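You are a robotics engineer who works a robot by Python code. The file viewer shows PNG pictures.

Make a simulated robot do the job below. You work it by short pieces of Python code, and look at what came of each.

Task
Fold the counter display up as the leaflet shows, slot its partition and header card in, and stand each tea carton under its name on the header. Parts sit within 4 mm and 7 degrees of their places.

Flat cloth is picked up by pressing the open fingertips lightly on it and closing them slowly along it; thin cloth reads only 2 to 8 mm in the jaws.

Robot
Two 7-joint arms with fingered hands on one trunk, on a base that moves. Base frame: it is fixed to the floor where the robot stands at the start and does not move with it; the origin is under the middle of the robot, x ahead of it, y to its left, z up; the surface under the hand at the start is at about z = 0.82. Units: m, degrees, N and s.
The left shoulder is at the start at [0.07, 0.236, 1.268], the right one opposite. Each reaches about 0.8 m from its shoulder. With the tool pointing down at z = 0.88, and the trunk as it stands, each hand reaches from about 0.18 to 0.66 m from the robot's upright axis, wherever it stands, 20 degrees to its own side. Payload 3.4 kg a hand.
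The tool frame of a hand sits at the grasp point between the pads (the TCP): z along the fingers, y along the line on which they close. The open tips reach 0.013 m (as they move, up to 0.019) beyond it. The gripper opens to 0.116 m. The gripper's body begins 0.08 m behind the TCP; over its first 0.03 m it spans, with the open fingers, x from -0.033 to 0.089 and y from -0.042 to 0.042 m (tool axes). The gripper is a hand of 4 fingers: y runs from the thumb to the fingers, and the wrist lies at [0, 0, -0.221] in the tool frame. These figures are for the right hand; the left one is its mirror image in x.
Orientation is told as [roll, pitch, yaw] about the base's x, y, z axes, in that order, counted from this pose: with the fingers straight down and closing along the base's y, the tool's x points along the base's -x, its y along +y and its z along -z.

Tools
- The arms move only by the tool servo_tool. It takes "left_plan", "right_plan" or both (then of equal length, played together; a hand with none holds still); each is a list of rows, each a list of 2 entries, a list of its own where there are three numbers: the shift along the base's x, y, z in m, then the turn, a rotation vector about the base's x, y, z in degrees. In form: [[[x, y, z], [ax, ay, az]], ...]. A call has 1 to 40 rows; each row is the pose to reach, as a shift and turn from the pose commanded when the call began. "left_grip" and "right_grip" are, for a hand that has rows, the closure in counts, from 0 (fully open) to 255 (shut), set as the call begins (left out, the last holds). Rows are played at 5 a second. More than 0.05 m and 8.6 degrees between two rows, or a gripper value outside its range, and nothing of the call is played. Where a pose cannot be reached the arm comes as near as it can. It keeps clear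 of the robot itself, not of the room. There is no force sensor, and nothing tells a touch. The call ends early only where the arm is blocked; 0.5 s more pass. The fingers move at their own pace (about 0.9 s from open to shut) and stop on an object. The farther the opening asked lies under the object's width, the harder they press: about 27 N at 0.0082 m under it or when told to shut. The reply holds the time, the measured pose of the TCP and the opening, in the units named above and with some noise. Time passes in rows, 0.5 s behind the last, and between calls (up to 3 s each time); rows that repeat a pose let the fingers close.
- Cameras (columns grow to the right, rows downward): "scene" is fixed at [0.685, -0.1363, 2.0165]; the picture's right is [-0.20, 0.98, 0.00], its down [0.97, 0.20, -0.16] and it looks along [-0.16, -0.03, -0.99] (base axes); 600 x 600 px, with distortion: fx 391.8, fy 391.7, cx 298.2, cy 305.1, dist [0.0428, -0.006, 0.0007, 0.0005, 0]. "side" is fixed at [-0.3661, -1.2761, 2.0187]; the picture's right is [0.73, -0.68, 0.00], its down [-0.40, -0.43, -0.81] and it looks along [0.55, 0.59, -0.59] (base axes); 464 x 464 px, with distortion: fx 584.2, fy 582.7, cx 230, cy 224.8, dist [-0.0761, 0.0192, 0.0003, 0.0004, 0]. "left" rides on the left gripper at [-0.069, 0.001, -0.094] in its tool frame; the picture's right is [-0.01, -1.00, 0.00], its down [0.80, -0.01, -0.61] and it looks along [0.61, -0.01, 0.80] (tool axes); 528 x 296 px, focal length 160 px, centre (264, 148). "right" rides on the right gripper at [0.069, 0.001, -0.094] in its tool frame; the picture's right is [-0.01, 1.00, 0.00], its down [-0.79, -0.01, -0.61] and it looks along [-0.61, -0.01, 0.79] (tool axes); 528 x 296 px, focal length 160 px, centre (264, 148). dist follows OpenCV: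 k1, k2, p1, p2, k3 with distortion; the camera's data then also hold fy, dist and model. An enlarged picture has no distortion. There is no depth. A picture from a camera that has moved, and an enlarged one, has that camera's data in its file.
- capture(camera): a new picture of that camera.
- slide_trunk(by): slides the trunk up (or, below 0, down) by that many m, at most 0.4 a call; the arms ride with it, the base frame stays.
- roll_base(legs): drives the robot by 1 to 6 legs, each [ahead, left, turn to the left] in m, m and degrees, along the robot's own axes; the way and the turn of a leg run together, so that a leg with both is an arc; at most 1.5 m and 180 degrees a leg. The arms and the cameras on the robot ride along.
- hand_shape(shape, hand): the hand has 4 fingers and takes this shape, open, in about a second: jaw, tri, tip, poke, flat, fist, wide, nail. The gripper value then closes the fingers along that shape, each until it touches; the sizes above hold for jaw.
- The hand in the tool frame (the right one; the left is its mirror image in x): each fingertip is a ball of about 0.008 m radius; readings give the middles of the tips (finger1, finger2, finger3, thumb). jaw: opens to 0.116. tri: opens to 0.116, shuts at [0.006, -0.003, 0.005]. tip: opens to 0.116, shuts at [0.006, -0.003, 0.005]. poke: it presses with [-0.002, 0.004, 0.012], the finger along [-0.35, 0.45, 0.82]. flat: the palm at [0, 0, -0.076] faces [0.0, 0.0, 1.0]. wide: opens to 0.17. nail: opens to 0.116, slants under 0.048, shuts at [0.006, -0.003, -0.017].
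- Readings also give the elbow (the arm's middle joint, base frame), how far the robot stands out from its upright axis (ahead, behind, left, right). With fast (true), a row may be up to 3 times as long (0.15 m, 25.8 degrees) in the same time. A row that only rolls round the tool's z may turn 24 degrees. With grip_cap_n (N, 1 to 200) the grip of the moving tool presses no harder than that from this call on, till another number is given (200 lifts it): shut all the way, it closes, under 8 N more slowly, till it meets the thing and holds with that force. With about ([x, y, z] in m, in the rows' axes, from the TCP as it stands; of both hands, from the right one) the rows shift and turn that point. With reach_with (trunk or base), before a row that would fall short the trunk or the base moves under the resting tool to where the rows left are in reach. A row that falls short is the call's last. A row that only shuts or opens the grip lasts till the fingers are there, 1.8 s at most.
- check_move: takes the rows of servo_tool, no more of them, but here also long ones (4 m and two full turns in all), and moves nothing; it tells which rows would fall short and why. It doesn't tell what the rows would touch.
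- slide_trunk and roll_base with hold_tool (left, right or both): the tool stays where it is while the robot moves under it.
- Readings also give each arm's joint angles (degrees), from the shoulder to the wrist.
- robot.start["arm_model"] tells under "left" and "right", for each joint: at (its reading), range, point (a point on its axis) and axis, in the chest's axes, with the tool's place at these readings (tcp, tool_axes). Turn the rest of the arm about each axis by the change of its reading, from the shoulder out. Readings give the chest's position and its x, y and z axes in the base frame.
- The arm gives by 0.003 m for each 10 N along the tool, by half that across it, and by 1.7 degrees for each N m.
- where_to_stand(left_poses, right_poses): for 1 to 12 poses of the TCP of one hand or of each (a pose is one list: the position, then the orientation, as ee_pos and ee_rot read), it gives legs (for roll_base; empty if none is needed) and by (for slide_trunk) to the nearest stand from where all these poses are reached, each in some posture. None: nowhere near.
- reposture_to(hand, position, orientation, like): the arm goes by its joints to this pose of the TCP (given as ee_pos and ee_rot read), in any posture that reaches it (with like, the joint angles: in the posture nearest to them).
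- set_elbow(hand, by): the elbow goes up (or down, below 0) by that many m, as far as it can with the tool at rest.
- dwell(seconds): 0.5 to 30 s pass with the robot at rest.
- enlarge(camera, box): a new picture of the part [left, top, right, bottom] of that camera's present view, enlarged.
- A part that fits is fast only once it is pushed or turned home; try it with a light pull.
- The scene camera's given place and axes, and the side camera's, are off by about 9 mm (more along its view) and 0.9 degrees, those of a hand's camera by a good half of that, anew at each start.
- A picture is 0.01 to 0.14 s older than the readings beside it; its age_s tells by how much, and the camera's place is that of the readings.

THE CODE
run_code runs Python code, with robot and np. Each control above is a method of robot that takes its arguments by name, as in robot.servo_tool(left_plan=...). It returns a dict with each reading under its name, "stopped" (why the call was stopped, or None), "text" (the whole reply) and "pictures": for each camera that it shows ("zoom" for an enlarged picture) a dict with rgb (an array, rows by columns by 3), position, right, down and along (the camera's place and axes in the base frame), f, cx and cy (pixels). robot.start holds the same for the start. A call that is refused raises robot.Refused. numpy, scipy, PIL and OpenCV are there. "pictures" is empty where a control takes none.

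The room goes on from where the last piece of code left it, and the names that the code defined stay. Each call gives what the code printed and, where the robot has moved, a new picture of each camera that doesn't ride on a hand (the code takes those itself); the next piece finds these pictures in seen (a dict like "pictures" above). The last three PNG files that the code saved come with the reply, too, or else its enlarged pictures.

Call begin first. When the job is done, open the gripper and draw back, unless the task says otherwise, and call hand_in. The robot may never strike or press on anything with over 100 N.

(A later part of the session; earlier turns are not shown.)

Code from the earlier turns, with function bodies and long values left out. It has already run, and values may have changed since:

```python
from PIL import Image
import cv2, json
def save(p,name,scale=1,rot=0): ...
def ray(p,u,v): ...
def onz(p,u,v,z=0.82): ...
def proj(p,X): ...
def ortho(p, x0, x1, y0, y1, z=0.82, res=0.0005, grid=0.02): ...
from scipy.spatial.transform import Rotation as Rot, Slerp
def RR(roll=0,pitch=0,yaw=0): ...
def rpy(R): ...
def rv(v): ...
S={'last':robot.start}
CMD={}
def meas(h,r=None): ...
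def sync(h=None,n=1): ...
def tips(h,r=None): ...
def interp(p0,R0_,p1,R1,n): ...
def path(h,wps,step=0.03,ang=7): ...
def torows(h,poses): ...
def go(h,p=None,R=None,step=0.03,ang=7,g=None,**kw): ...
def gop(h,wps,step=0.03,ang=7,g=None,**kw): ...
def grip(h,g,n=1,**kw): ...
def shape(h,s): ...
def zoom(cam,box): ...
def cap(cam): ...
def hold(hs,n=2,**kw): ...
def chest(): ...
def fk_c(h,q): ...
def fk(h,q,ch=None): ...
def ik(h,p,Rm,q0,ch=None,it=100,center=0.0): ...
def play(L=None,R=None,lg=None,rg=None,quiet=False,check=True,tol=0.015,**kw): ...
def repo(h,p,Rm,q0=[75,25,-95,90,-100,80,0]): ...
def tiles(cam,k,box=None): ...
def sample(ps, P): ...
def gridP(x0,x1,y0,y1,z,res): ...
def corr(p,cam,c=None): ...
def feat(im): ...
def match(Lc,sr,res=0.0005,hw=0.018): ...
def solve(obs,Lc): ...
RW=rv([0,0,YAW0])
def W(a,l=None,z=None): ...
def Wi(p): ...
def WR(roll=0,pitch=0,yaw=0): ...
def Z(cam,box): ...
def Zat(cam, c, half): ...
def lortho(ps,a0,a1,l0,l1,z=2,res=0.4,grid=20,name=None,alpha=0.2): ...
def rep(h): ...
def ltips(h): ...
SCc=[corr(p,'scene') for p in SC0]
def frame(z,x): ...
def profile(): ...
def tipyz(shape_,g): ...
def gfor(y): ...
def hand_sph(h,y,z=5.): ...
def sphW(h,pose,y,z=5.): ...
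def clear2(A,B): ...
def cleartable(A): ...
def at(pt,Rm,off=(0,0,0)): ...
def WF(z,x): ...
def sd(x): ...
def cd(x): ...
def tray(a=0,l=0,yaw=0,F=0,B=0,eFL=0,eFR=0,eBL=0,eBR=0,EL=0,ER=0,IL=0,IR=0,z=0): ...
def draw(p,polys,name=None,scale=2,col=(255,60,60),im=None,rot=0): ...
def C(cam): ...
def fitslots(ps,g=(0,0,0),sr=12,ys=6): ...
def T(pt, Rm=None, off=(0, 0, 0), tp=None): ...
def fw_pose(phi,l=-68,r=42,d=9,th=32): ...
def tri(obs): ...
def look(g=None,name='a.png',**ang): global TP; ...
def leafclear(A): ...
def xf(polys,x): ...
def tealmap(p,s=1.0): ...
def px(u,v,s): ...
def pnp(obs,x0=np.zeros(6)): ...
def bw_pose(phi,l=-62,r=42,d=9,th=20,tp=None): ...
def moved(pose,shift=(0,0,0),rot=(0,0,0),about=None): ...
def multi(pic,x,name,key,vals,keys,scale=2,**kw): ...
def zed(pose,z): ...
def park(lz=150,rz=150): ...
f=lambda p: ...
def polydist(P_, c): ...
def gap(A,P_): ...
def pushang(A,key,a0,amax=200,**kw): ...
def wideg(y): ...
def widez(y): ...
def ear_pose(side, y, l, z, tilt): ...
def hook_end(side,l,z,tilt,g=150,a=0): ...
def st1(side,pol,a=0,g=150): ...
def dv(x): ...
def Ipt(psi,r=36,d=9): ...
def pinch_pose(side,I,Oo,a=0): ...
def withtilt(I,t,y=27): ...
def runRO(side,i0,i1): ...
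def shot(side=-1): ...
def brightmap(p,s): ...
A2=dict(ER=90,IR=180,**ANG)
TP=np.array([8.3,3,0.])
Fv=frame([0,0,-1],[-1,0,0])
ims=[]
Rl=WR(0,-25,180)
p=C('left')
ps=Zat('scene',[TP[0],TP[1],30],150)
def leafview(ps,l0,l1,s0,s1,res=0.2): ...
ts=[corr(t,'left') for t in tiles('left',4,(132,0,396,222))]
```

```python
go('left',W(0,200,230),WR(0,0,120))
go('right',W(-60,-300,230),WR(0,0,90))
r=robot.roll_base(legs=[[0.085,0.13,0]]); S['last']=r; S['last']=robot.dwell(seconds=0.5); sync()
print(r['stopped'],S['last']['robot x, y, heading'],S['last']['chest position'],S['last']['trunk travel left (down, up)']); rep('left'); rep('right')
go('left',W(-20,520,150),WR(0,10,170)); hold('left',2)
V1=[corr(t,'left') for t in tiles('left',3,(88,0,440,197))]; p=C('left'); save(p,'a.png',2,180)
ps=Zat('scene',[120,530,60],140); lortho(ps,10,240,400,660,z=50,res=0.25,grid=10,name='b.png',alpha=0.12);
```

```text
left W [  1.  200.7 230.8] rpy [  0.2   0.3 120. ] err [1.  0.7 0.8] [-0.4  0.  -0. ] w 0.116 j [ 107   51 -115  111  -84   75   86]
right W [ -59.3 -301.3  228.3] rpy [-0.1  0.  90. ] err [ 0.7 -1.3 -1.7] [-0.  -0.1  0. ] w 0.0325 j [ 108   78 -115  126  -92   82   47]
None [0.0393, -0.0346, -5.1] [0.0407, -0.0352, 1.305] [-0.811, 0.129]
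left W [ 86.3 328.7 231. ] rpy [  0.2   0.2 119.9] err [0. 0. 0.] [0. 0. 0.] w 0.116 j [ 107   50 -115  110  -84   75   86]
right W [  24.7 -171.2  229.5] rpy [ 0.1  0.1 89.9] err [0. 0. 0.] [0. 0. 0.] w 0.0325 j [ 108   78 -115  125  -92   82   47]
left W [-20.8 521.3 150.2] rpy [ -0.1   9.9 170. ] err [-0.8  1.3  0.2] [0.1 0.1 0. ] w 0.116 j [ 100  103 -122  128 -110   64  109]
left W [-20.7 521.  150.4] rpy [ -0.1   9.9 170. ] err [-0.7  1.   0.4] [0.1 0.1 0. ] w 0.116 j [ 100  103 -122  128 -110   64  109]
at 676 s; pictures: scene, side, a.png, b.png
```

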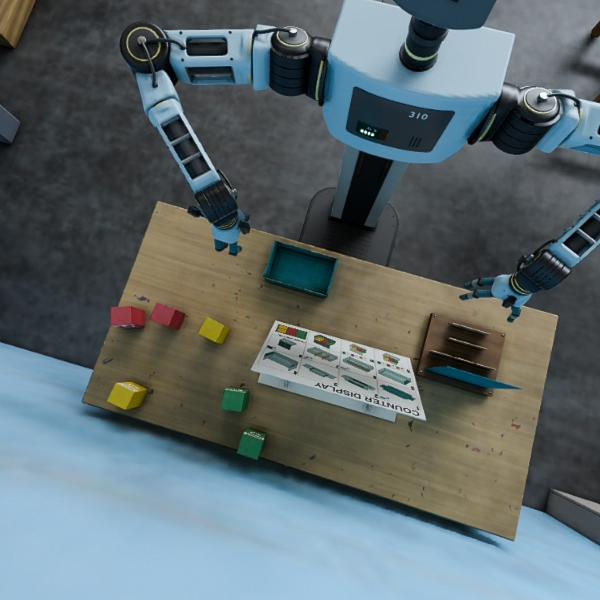

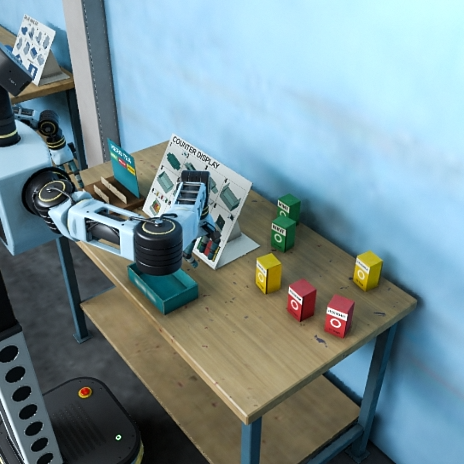

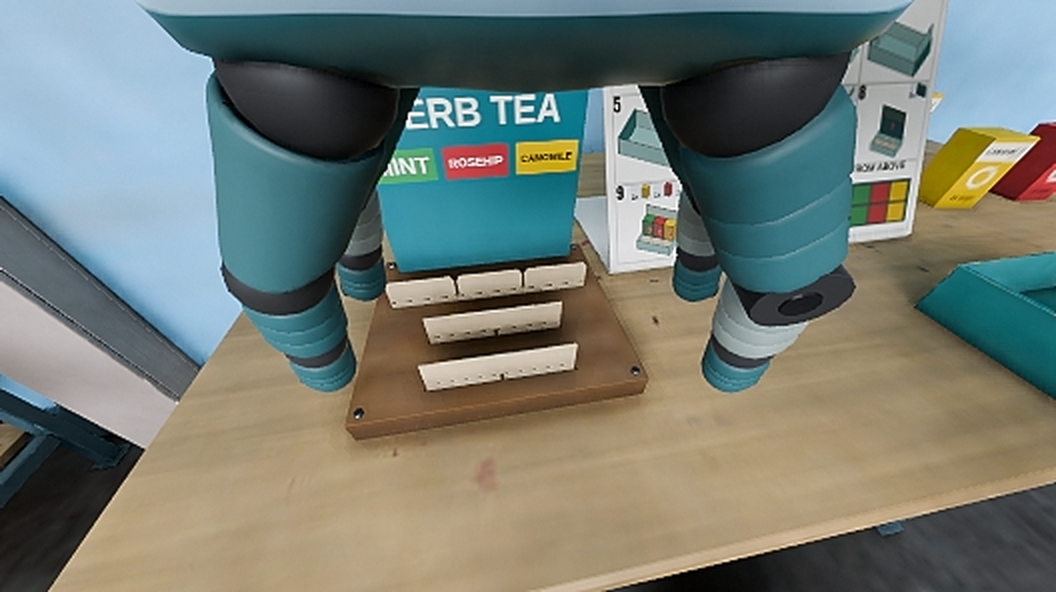

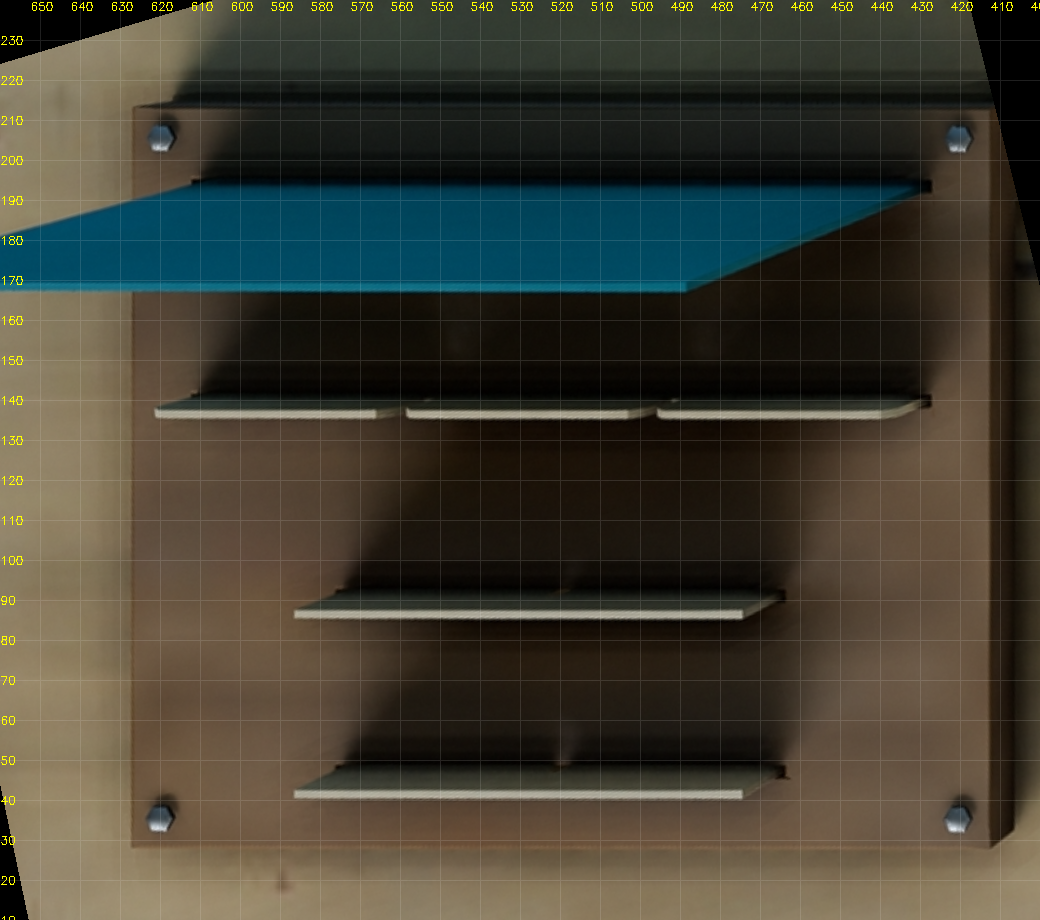

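```python
def vortho(ps,a,l0,l1,z0,z1,res=0.2,grid=10,name=None,alpha=0.15):
    if isinstance(ps,dict): ps=[ps]
    Zg,Lg=np.meshgrid(np.arange(z1,z0,-res),np.arange(l1,l0,-res),indexing='ij')
    im=np.ascontiguousarray(sample(ps,W(np.stack([np.full_like(Zg,a),Lg,Zg],-1)))[0]); ov=im.copy()
    gz=np.arange(np.ceil(z0/grid)*grid,z1,grid); gl=np.arange(np.ceil(l0/grid)*grid,l1,grid)
    for g in gz: r=int(round((z1-g)/res)); cv2.line(ov,(0,r),(im.shape[1],r),(255,255,255),1)
    for g in gl: c=int(round((l1-g)/res)); cv2.line(ov,(c,0),(c,im.shape[0]),(255,255,255),1)
    im=cv2.addWeighted(ov,alpha,im,1-alpha,0)
    for g in gz: cv2.putText(im,'%d'%g,(0,int(round((z1-g)/res))+4),0,0.38,(255,255,0),1)
    for g in gl: cv2.putText(im,'%d'%g,(int(round((l1-g)/res))-10,10),0,0.38,(255,255,0),1)
    if name: Image.fromarray(im).save(name)
    return im
Image.fromarray(np.vstack([vortho(V1,a,420,640,10,75) for a in (141,88,43)])).save('a.png')
Image.fromarray(np.vstack([lortho(ps,30,150,420,640,z=z_,res=0.2,grid=10,alpha=0.12) for z_ in (57,)])).save('b.png')
vortho(V1,192,410,650,10,210,res=0.25,name='c.png');
```

```text
at 676 s; pictures: a.png, b.png, c.png
```

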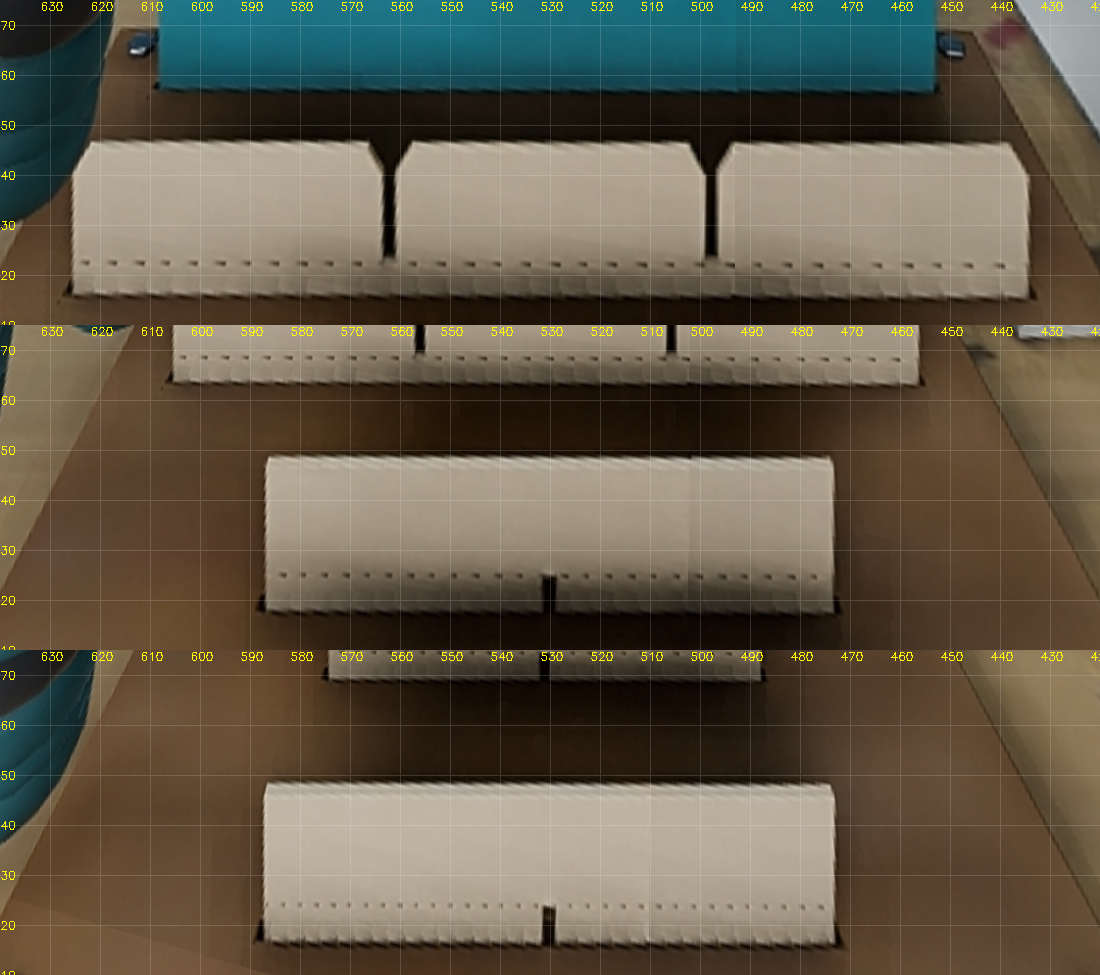

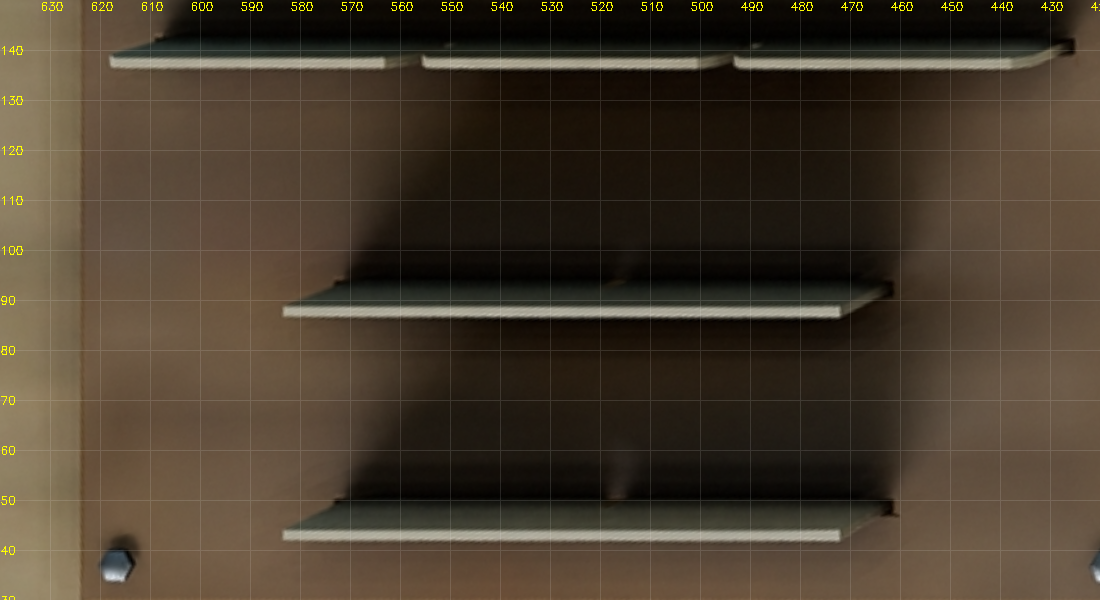

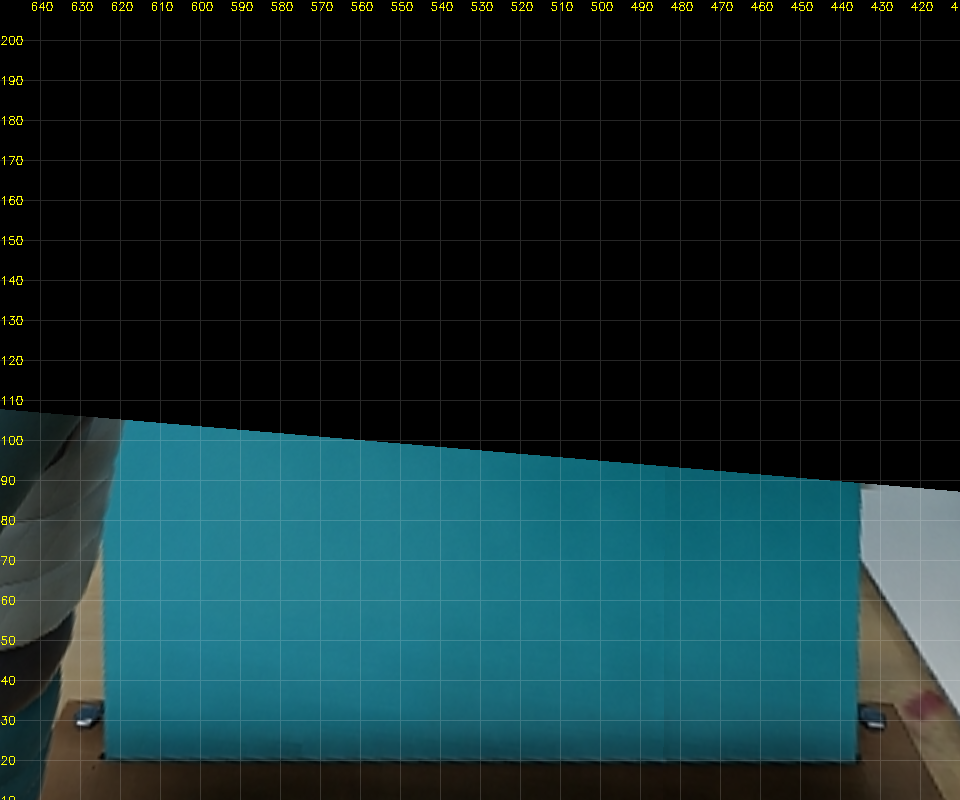

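```python
print(Wi(SCc[0]['position']))
def tiltF(t): return WF([sd(t),0,-cd(t)],[0,-1,0])
gop('left',[(W(20,530,150),tiltF(3))],g=gfor(11)); 
gop('left',[at([124,530,90],tiltF(3),(0,0,5))]); gop('left',[at([135,530,68],tiltF(3),(0,0,5))],step=0.006); hold('left',2)
def strip(a,l0,l1,z0,z1): return np.array([[a,l0,z0],[a,l1,z0],[a,l1,z1],[a,l0,z1]],float)
M=[strip(136.7,436,624,20,51),strip(86.7,474,586,20,51),strip(42,474,586,20,51),np.array([[191,436,20],[191,624,20],[185,624,202],[185,436,202]])]
draw(C('left'),M,'a.png'); draw(Z('left',[198,0,330,74]),M,'b.png'); draw(Zat('scene',[120,530,60],140),M,'c.png',scale=1.6,rot=2);
```

```text
[ 288.325    81.1819 1199.6061]
left W [ 19.5 529.7 149.1] rpy [-2.8  0.  89.9] err [-0.5 -0.3 -0.9] [ 0.   0.2 -0.1] w 0.0044 j [  94   89 -115  115 -100   68   28]
left W [123.3 529.1  93.9] rpy [-2.7  0.1 89.9] err [-0.5 -0.9 -1.1] [-0.1  0.3 -0.1] w 0.0043 j [  85   64 -113   85  -91   59   21]
left W [133.5 531.2  71.8] rpy [-2.8  0.  89.9] err [-1.2  1.2 -1.2] [ 0.   0.2 -0.1] w 0.0043 j [  82   60 -113   79  -89   56   19]
left W [133.6 531.5  71.6] rpy [-3.  -0.1 89.9] err [-1.2  1.5 -1.4] [ 0.1 -0.  -0.1] w 0.0043 j [  81   60 -113   79  -90   56   19]
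at 682 s; pictures: scene, side, a.png, b.png, c.png
```

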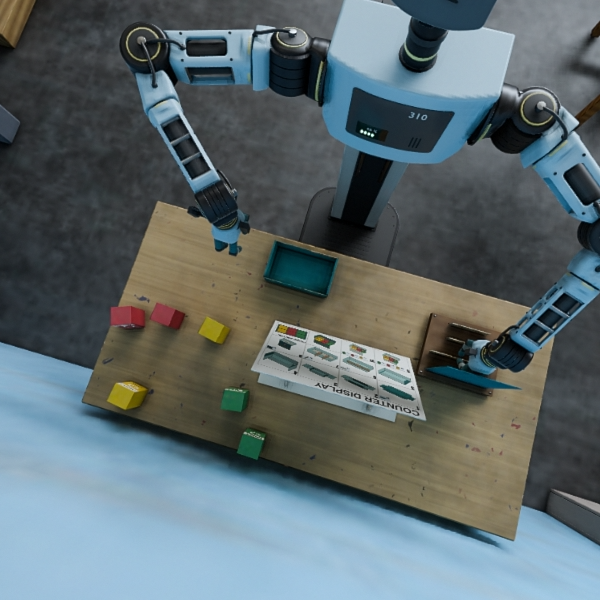

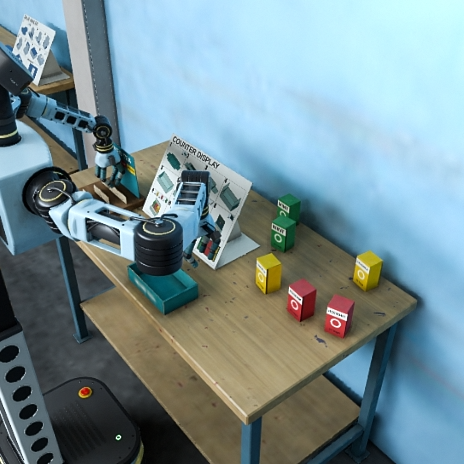

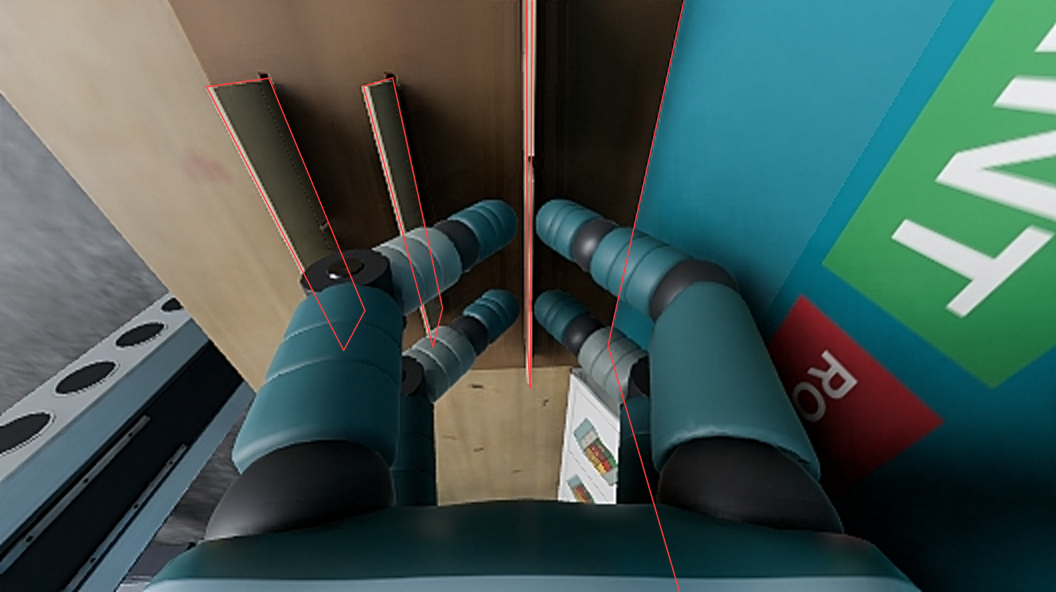

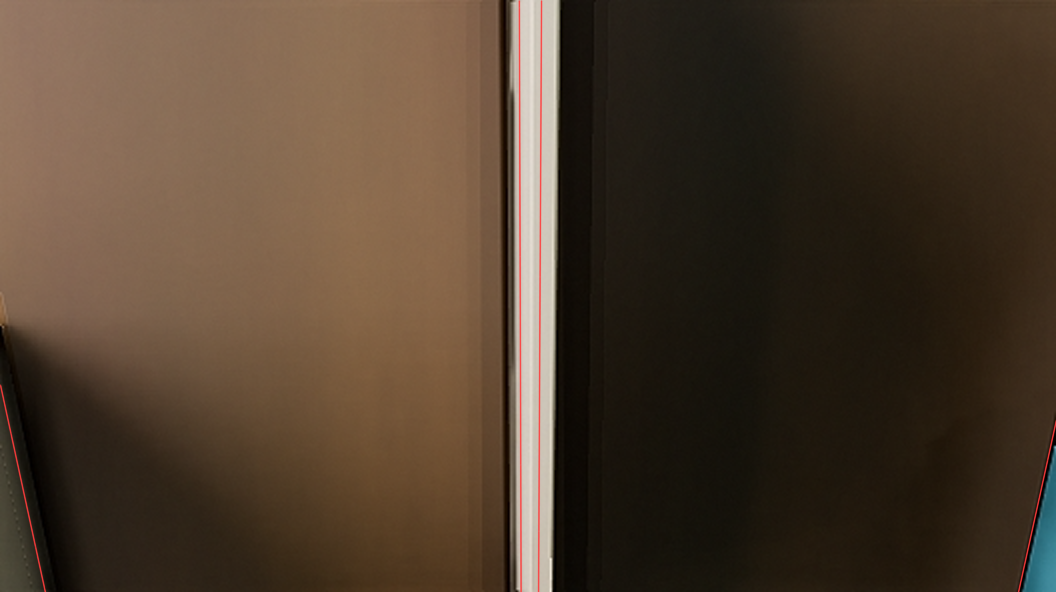

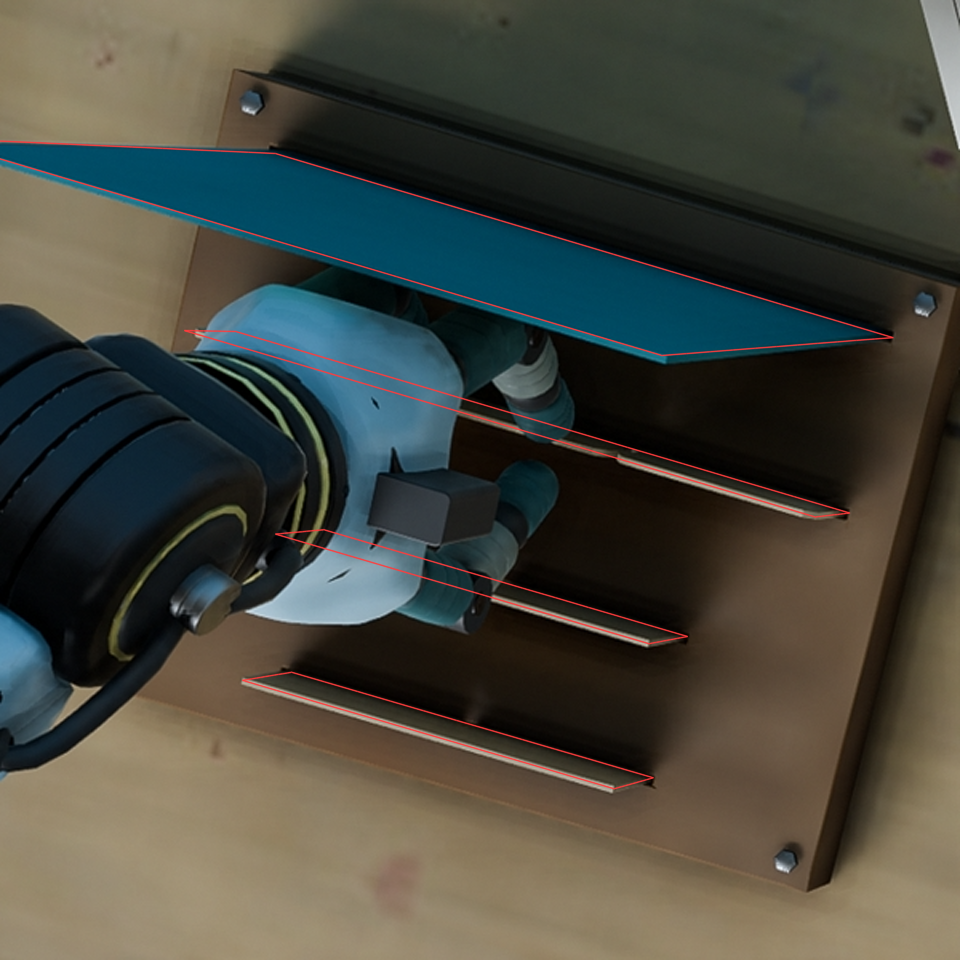

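```python
def fine(h,pose,it=3,tolp=0.4,axes=(1,1,1),quiet=False):
    for k in range(it):
        hold(h,1,quiet=True); p,Rm=meas(h); e=((pose[0]-p)@RW)*axes; er=Rot.from_matrix(pose[1]@Rm.T).as_rotvec(degrees=True)
        if np.abs(e).max()*1000<tolp and np.abs(er).max()<0.25: break
        ps=[(CMD[h][0]+0.8*RW@e,rv(0.7*er)@CMD[h][1])]*2
        play(L=ps,quiet=True) if h=='left' else play(R=ps,quiet=True)
    p,Rm=meas(h)
    if not quiet: print('fine',h,Wi(p).round(1),'res',((p-pose[0])@RW*1000).round(1),(Rot.from_matrix(Rm@pose[1].T).as_rotvec(degrees=True)@RW).round(2))
gp=at([136.7,530,40],tiltF(1.5),(0,0,4))
gop('left',[moved(gp,(0,0,22))],step=0.004); fine('left',moved(gp,(0,0,22)))
gop('left',[moved(CMD['left'],(0,0,-22))],step=0.005); fine('left',gp)
grip('left',255,n=4,grip_cap_n=15); print(ltips('left')); G0=meas('left')
gop('left',[moved(CMD['left'],(0,0,30))],step=0.004); hold('left',1)
gop('left',[moved(CMD['left'],(-25,0,40)),moved(CMD['left'],(-110,-20,70))],step=0.012); hold('left',2)
save(C('left'),'a.png',2)
```

```text
left W [135.4 531.1  66.6] rpy [-1.6 -0.2 90. ] err [-1.2  1.1  0.6] [ 0.2 -0.1 -0. ] w 0.0043 j [  80   58 -113   76  -88   57   18]
fine left [135.9 530.   66.6] res [-0.7 -0.   0.6] [ 0.2 -0.2 -0.1]
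left W [137.6 529.3  43.6] rpy [-1.7  0.3 89.9] err [-0.2  0.7 -0.6] [-0.  -0.2 -0.2] w 0.0043 j [  77   56 -112   72  -87   54   17]
fine left [137.4 529.2  44.6] res [ 0.8 -0.8  0.6] [-0.2  0.1 -0.1]
left W [136.9 529.2  42.4] rpy [-1.4  0.3 89.8] err [-0.5  0.3 -1.9] [-0.1  0.2 -0.3] w 0.0001 j [  77   55 -112   72  -87   55   16]
[[129.8 548.7  38.7]
 [130.8 509.5  38.3]
 [142.9 509.9  38.6]
 [142.1 547.8  38.4]]
left W [135.5 529.9  73.1] rpy [-1.4  0.2 89.9] err [-1.9  0.9 -1.2] [ 0.   0.2 -0.2] w 0.0001 j [  81   58 -112   77  -88   58   18]
left W [135.8 529.8  73.1] rpy [-1.4  0.3 89.9] err [-1.7  0.9 -1.2] [-0.1  0.2 -0.2] w 0.0001 j [  81   58 -112   77  -88   58   18]
left W [ 26.2 509.2 144. ] rpy [-1.7  0.1 89.8] err [-1.2  0.3 -0.3] [ 0.1 -0.1 -0.3] w 0.0001 j [  88   84 -110  114 -100   69   32]
left W [ 26.  509.1 143.8] rpy [-1.6  0.2 90. ] err [-1.4  0.2 -0.5] [ 0.   0.  -0.1] w 0.0001 j [  88   84 -110  114 -100   69   32]
at 697 s; pictures: scene, side, a.png
```

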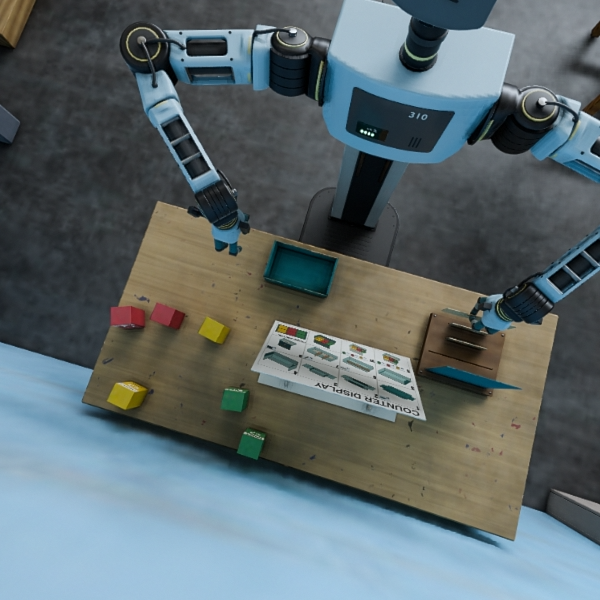

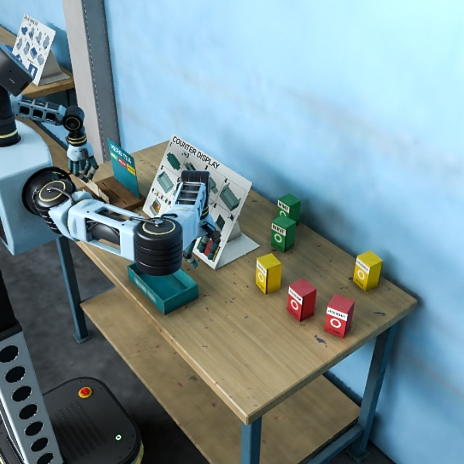

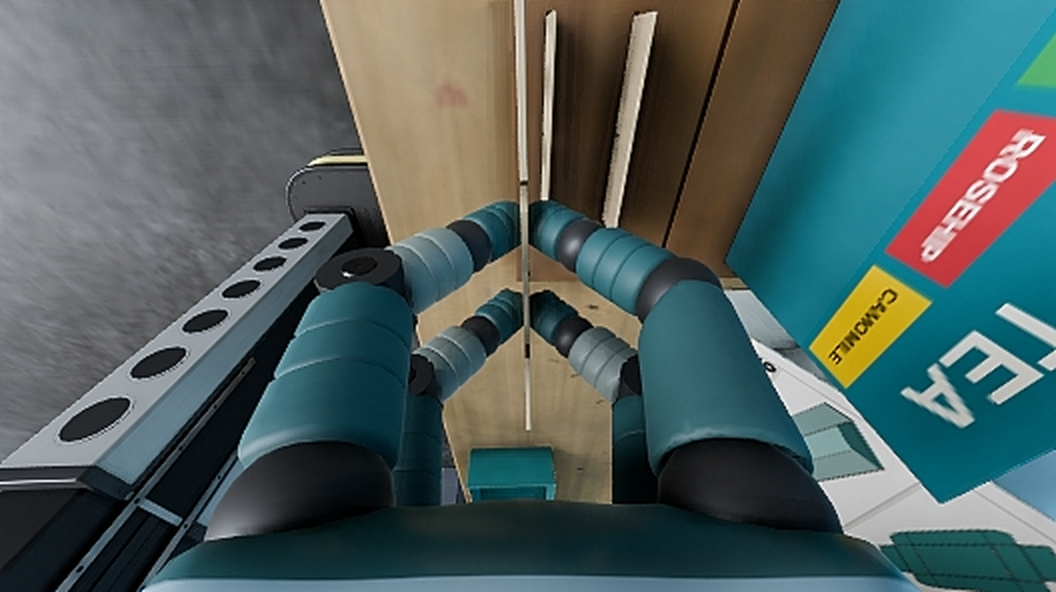

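```python
TP=np.array([8.3,2.3,0.])
go('right',W(70,-240,230),WR(0,0,90))
gop('left',[(W(8,300,150),tiltF(0)),(W(7.6,2.3,120),tiltF(0))],step=0.02); hold('left',3)
def held(h,G0,pts):
    # points given in W at the moment of the grasp G0 -> now
    p,Rm=meas(h); return [Wi(p+(W(np.array(P_))-G0[0])@G0[1]@Rm.T) for P_ in pts]
LS=[np.array([[136.7,436,5],[136.7,624,5],[136.7,624,44],[136.7,620,51],[136.7,440,51],[136.7,436,44]])]
A3=dict(EL=90,IL=180,**A2)
pa=Zat('side',[8,2,70],130); pb=Zat('scene',[8,2,70],130)
draw(pa,held('left',G0,LS)+list(tray(*TP,**A3).values()),'a.png',scale=2.4); draw(pb,held('left',G0,LS)+list(tray(*TP,**A3).values()),'b.png',scale=1.8,rot=2)
draw(C('left'),held('left',G0,LS)+list(tray(*TP,**A3).values()),'c.png');
```

```text
right W [  70.5 -241.3  230.6] rpy [ 0.1  0.  89.9] err [ 0.5 -1.3  0.6] [ 0.   0.1 -0.1] w 0.0325 j [ 106   79 -113  110  -90   82   31]
left W [  5.4   2.1 120.3] rpy [ 0.  -0.1 90. ] err [-2.2 -0.2  0.3] [ 0.1  0.  -0. ] w 0.0001 j [  77   -8 -103   78 -101   77   88]
left W [  5.5   2.1 120.3] rpy [ 0.  -0.1 90. ] err [-2.1 -0.2  0.3] [ 0.1  0.  -0. ] w 0.0001 j [  77   -8 -103   78 -101   77   88]
at 706 s; pictures: scene, side, a.png, b.png, c.png
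```

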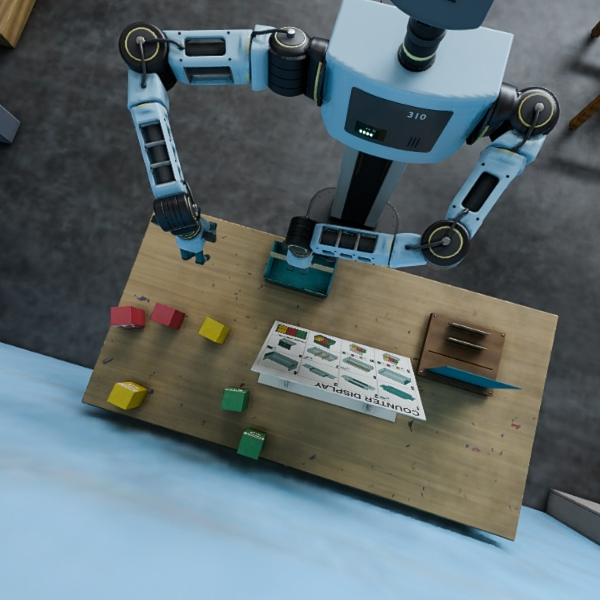

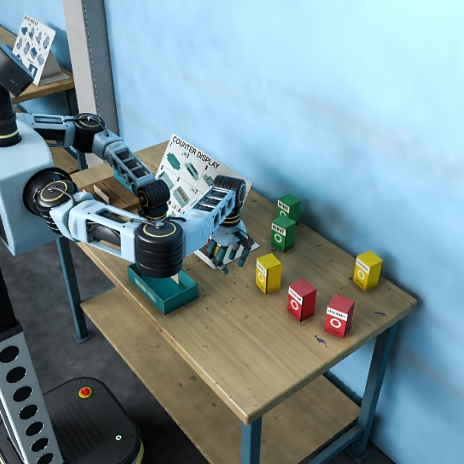

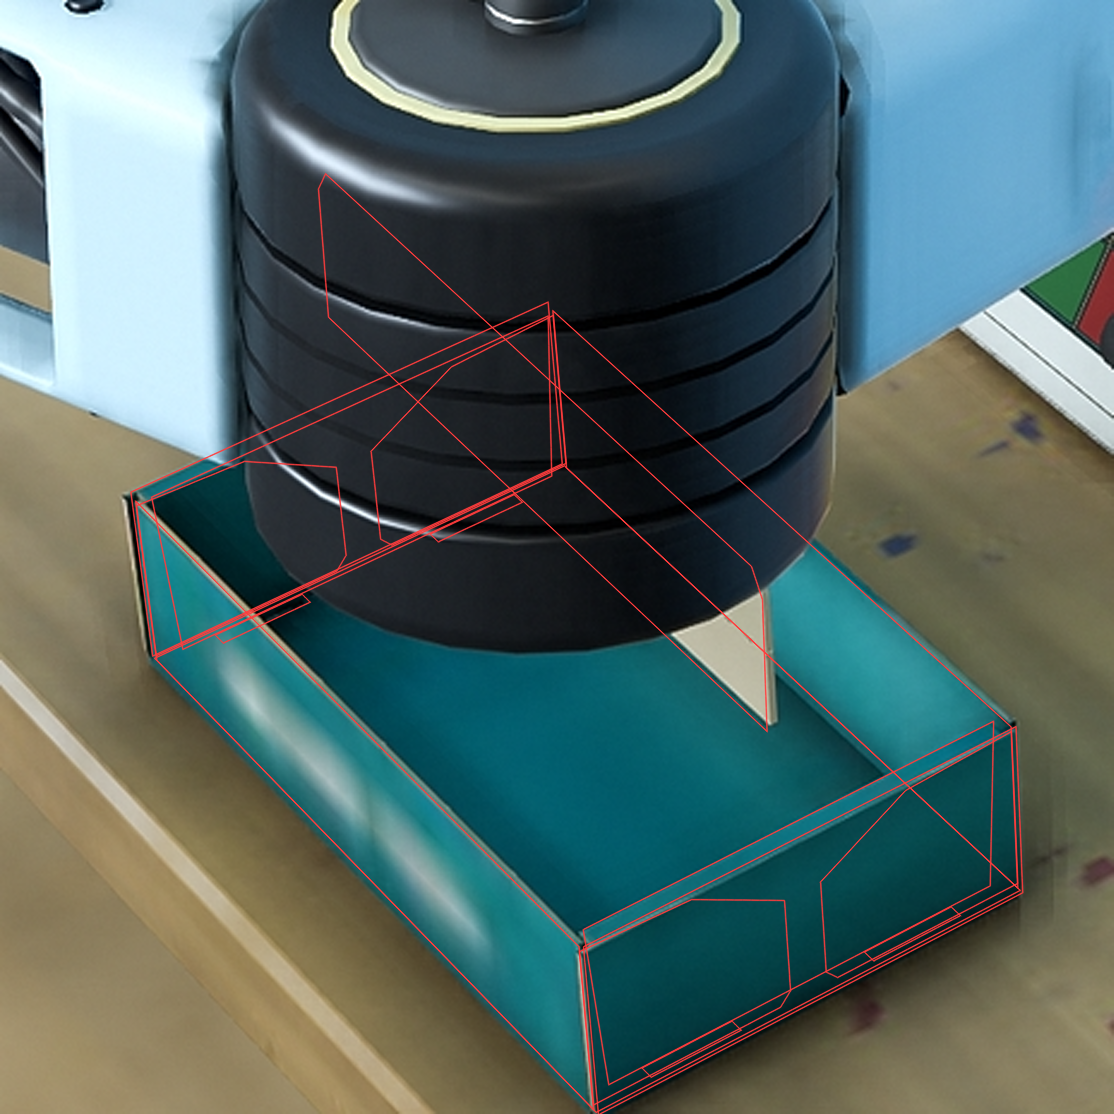

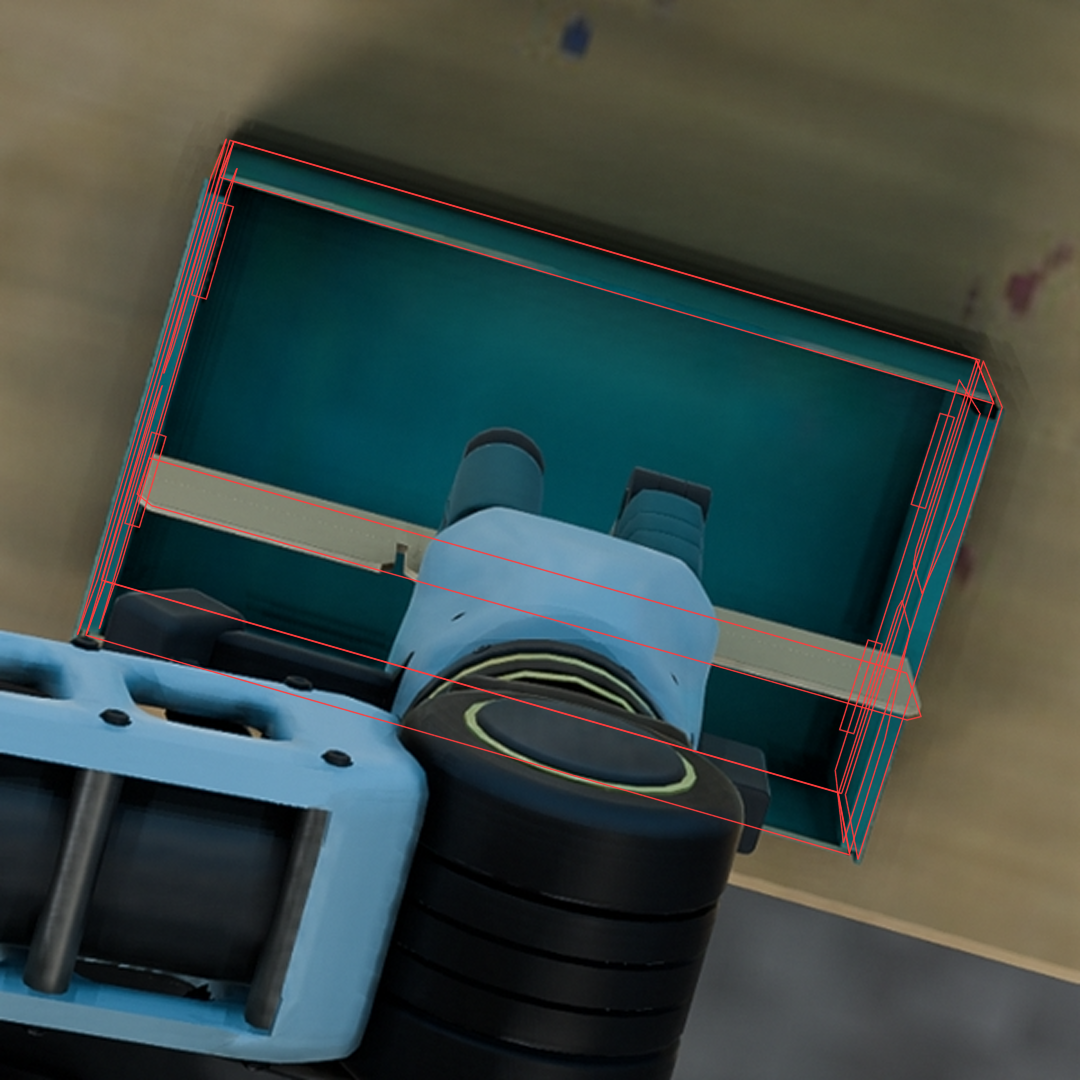

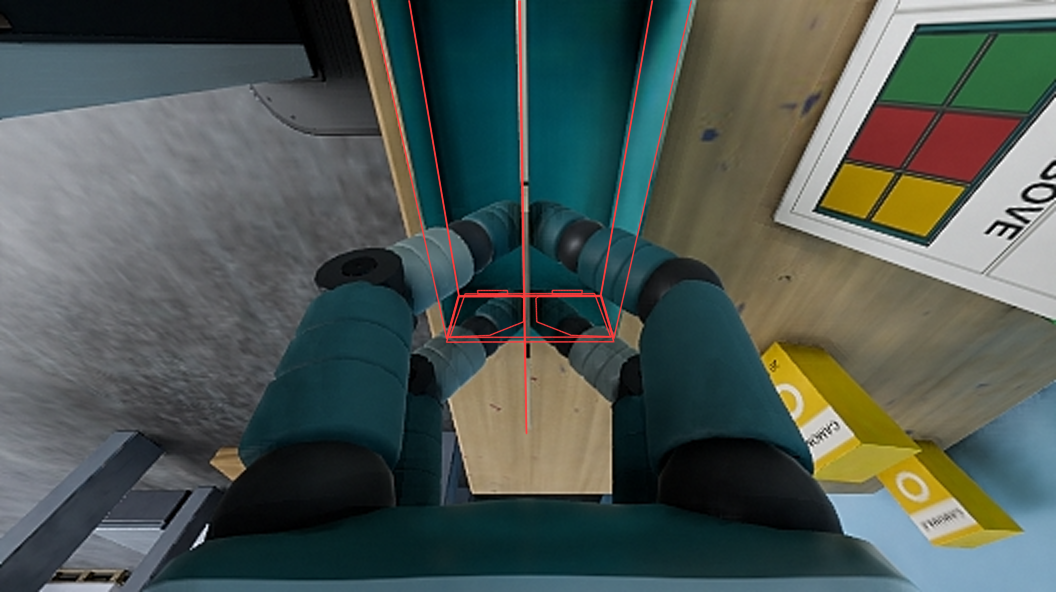

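```python
off=np.array([1.8,0.2,0])
def P_(a,l,z,yaw=90): return (W(np.array([a,l,z])+off),WR(0,0,yaw))
gop('left',[P_(7.6,1.5,100,102)],step=0.01,ang=4); hold('left',1)
gop('left',[P_(7.6,1.5,78,102)],step=0.004); hold('left',1)
gop('left',[P_(7.6,1.5,76,90)],ang=2); hold('left',1)
gop('left',[P_(7.6,1.5,44,90)],step=0.004); hold('left',2)
LS2=lambda: [strip(Wi(meas('left')[0])[0],Wi(meas('left')[0])[1]+0.8-93.8,Wi(meas('left')[0])[1]+0.8+93.8,Wi(meas('left')[0])[2]-37.4,Wi(meas('left')[0])[2]+8.6)]
pb=Zat('scene',[8,2,30],130); draw(pb,LS2()+list(tray(*TP,**A3).values()),'a.png',scale=1.8,rot=2)
save(C('left'),'b.png',2)
```

```text
left W [ 7.7  1.5 99. ] rpy [  0.2  -0.2 101.6] err [-1.7 -0.2 -1. ] [ 0.2  0.2 -0.4] w 0.0001 j [  74   -9 -104   75 -102   75   99]
left W [ 7.5  1.6 98.8] rpy [  0.2  -0.2 101.6] err [-1.9 -0.1 -1.2] [ 0.2  0.2 -0.4] w 0.0001 j [  74   -9 -104   75 -102   75   99]
left W [ 8.9  4.4 77.9] rpy [  0.2  -0.2 101.6] err [-0.5  2.7 -0.1] [ 0.2  0.2 -0.4] w 0.0001 j [  72  -10 -106   72 -104   73   98]
left W [ 8.7  4.  77.4] rpy [  0.2  -0.2 101.6] err [-0.7  2.3 -0.6] [ 0.2  0.2 -0.4] w 0.0001 j [  72  -10 -106   72 -104   73   98]
left W [ 8.   0.1 73.8] rpy [ 0.1 -0.1 90. ] err [-1.4 -1.6 -2.2] [0.1 0.1 0. ] w 0.0001 j [  72  -11 -107   71 -103   72   86]
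left W [ 8.1  0.2 73.8] rpy [ 0.1 -0.1 90. ] err [-1.3 -1.5 -2.2] [0.1 0.1 0. ] w 0.0001 j [  72  -11 -107   71 -103   72   86]
left W [ 8.1  1.6 43.5] rpy [ 0.1 -0.2 90. ] err [-1.3 -0.1 -0.5] [0.2 0.1 0. ] w 0.0001 j [  68  -12 -109   66 -104   69   84]
left W [ 7.9  1.5 43.4] rpy [ 0.1 -0.1 90. ] err [-1.5 -0.2 -0.6] [0.1 0.1 0. ] w 0.0001 j [  68  -12 -109   66 -104   69   84]
at 714 s; pictures: scene, side, a.png, b.png
```

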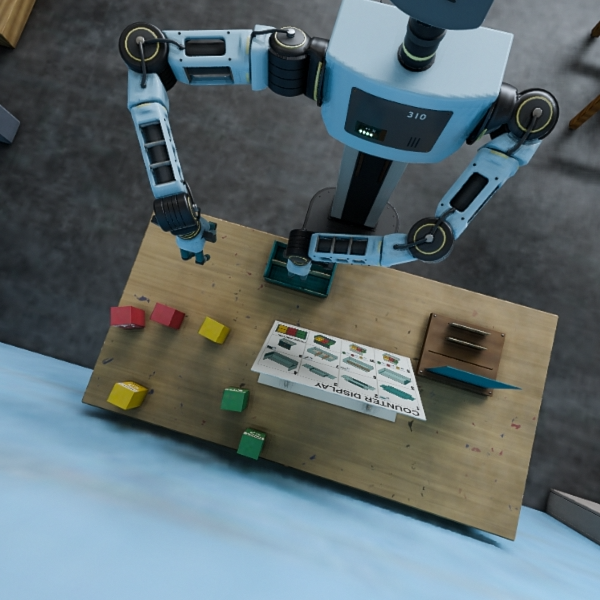

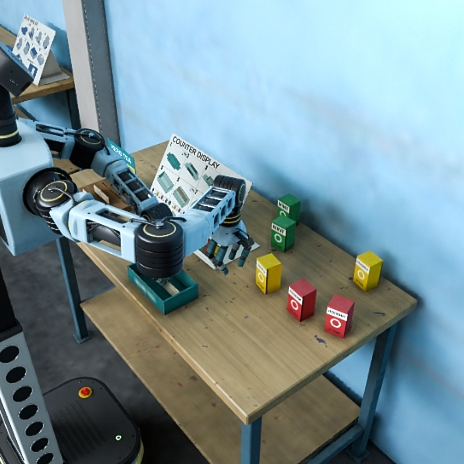

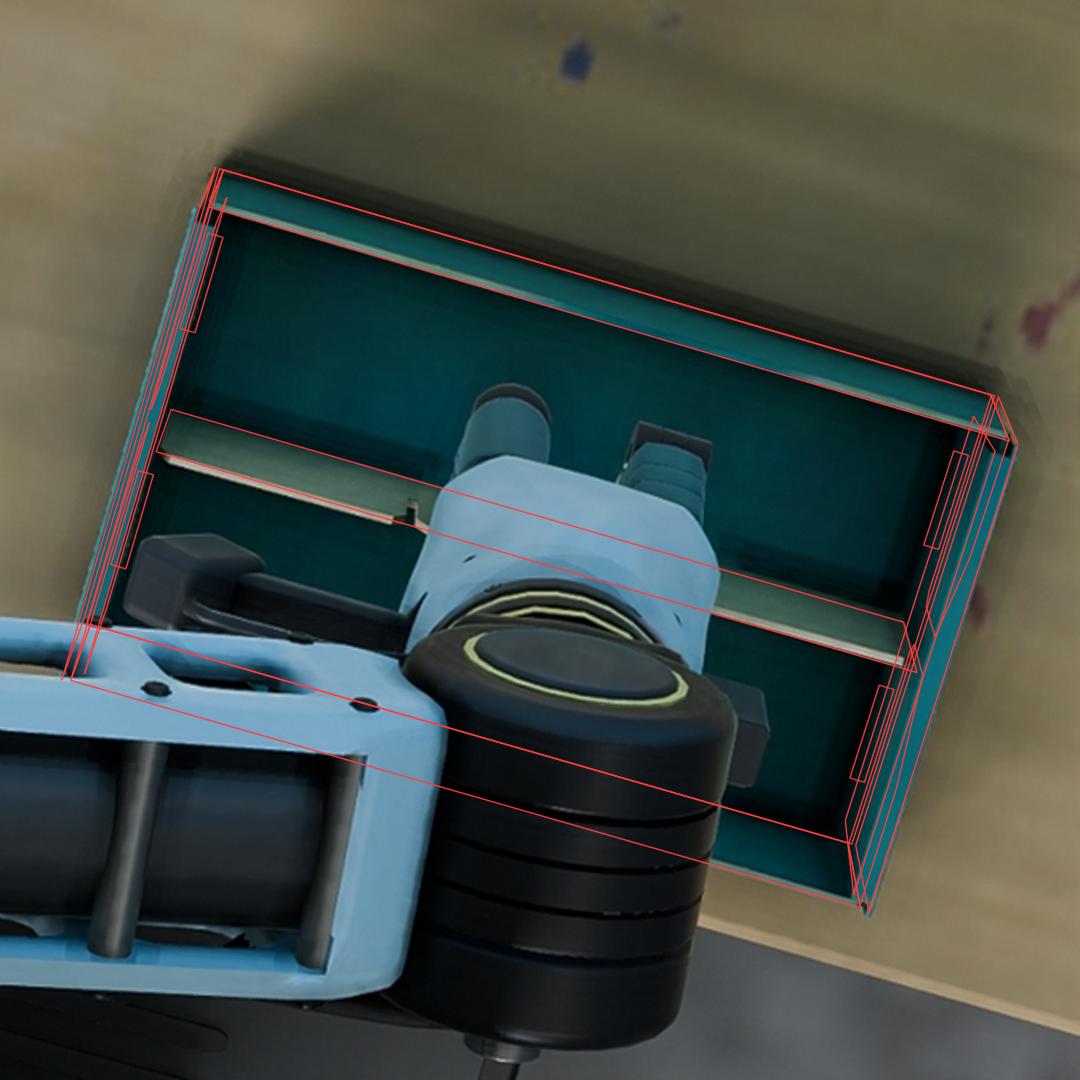

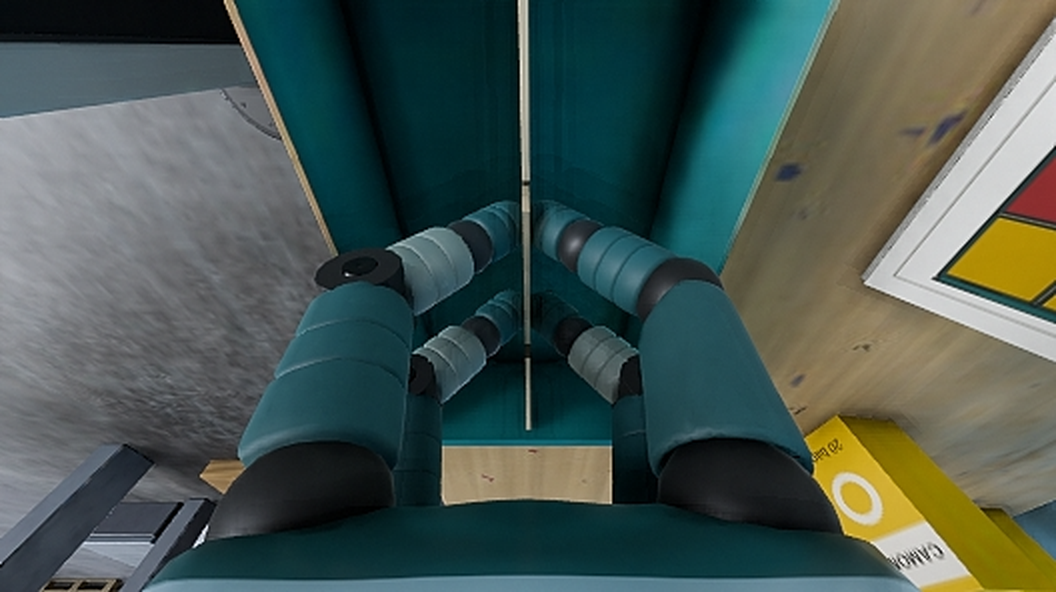

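```python
for z_ in [42,40.5,39.5,38.5]:
    gop('left',[P_(7.4,1.5,z_)],quiet=True); hold('left',1)
ims=[Z('left',[220,0,308,50])['rgb'],Z('left',[220,170,308,220])['rgb']]
grip('left',gfor(12),n=3); print(ltips('left'))
S['last']=robot.dwell(seconds=1.5)
ims+=[Z('left',[220,0,308,50])['rgb'],Z('left',[220,170,308,220])['rgb']]
Image.fromarray(np.vstack([np.hstack(ims[:2]),np.hstack(ims[2:4])])).save('a.png'); save(C('left'),'b.png',2)
```

```text
left W [ 8.5  0.8 40.9] rpy [ 0.1 -0.1 90. ] err [-0.7 -0.9 -1.1] [0.1 0.1 0. ] w 0.0001 j [  68  -13 -109   65 -105   69   84]
left W [ 9.3  1.3 39.2] rpy [ 0.1 -0.1 90. ] err [ 0.1 -0.4 -1.3] [0.1 0.1 0. ] w 0.0001 j [  68  -13 -109   65 -105   69   84]
left W [ 8.9  1.7 38.1] rpy [ 0.1  0.  90. ] err [-0.3 -0.  -1.4] [0.  0.1 0. ] w 0.0001 j [  68  -13 -109   65 -105   69   84]
left W [ 8.5  1.8 38. ] rpy [ 0.1  0.  90. ] err [-0.7  0.1 -0.5] [0.  0.1 0. ] w 0.0001 j [  68  -13 -109   65 -105   69   84]
left W [ 8.6  1.1 37.4] rpy [ 0.1 -0.1 90. ] err [-0.6 -0.6 -1.1] [0.1 0.1 0. ] w 0.0081 j [  68  -13 -109   65 -105   69   84]
[[ -3.3  20.5  33.9]
 [ -3.5 -18.1  33.4]
 [ 20.9 -17.2  32.6]
 [ 20.1  19.4  31.8]]
at 720 s; pictures: scene, side, a.png, b.png
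```

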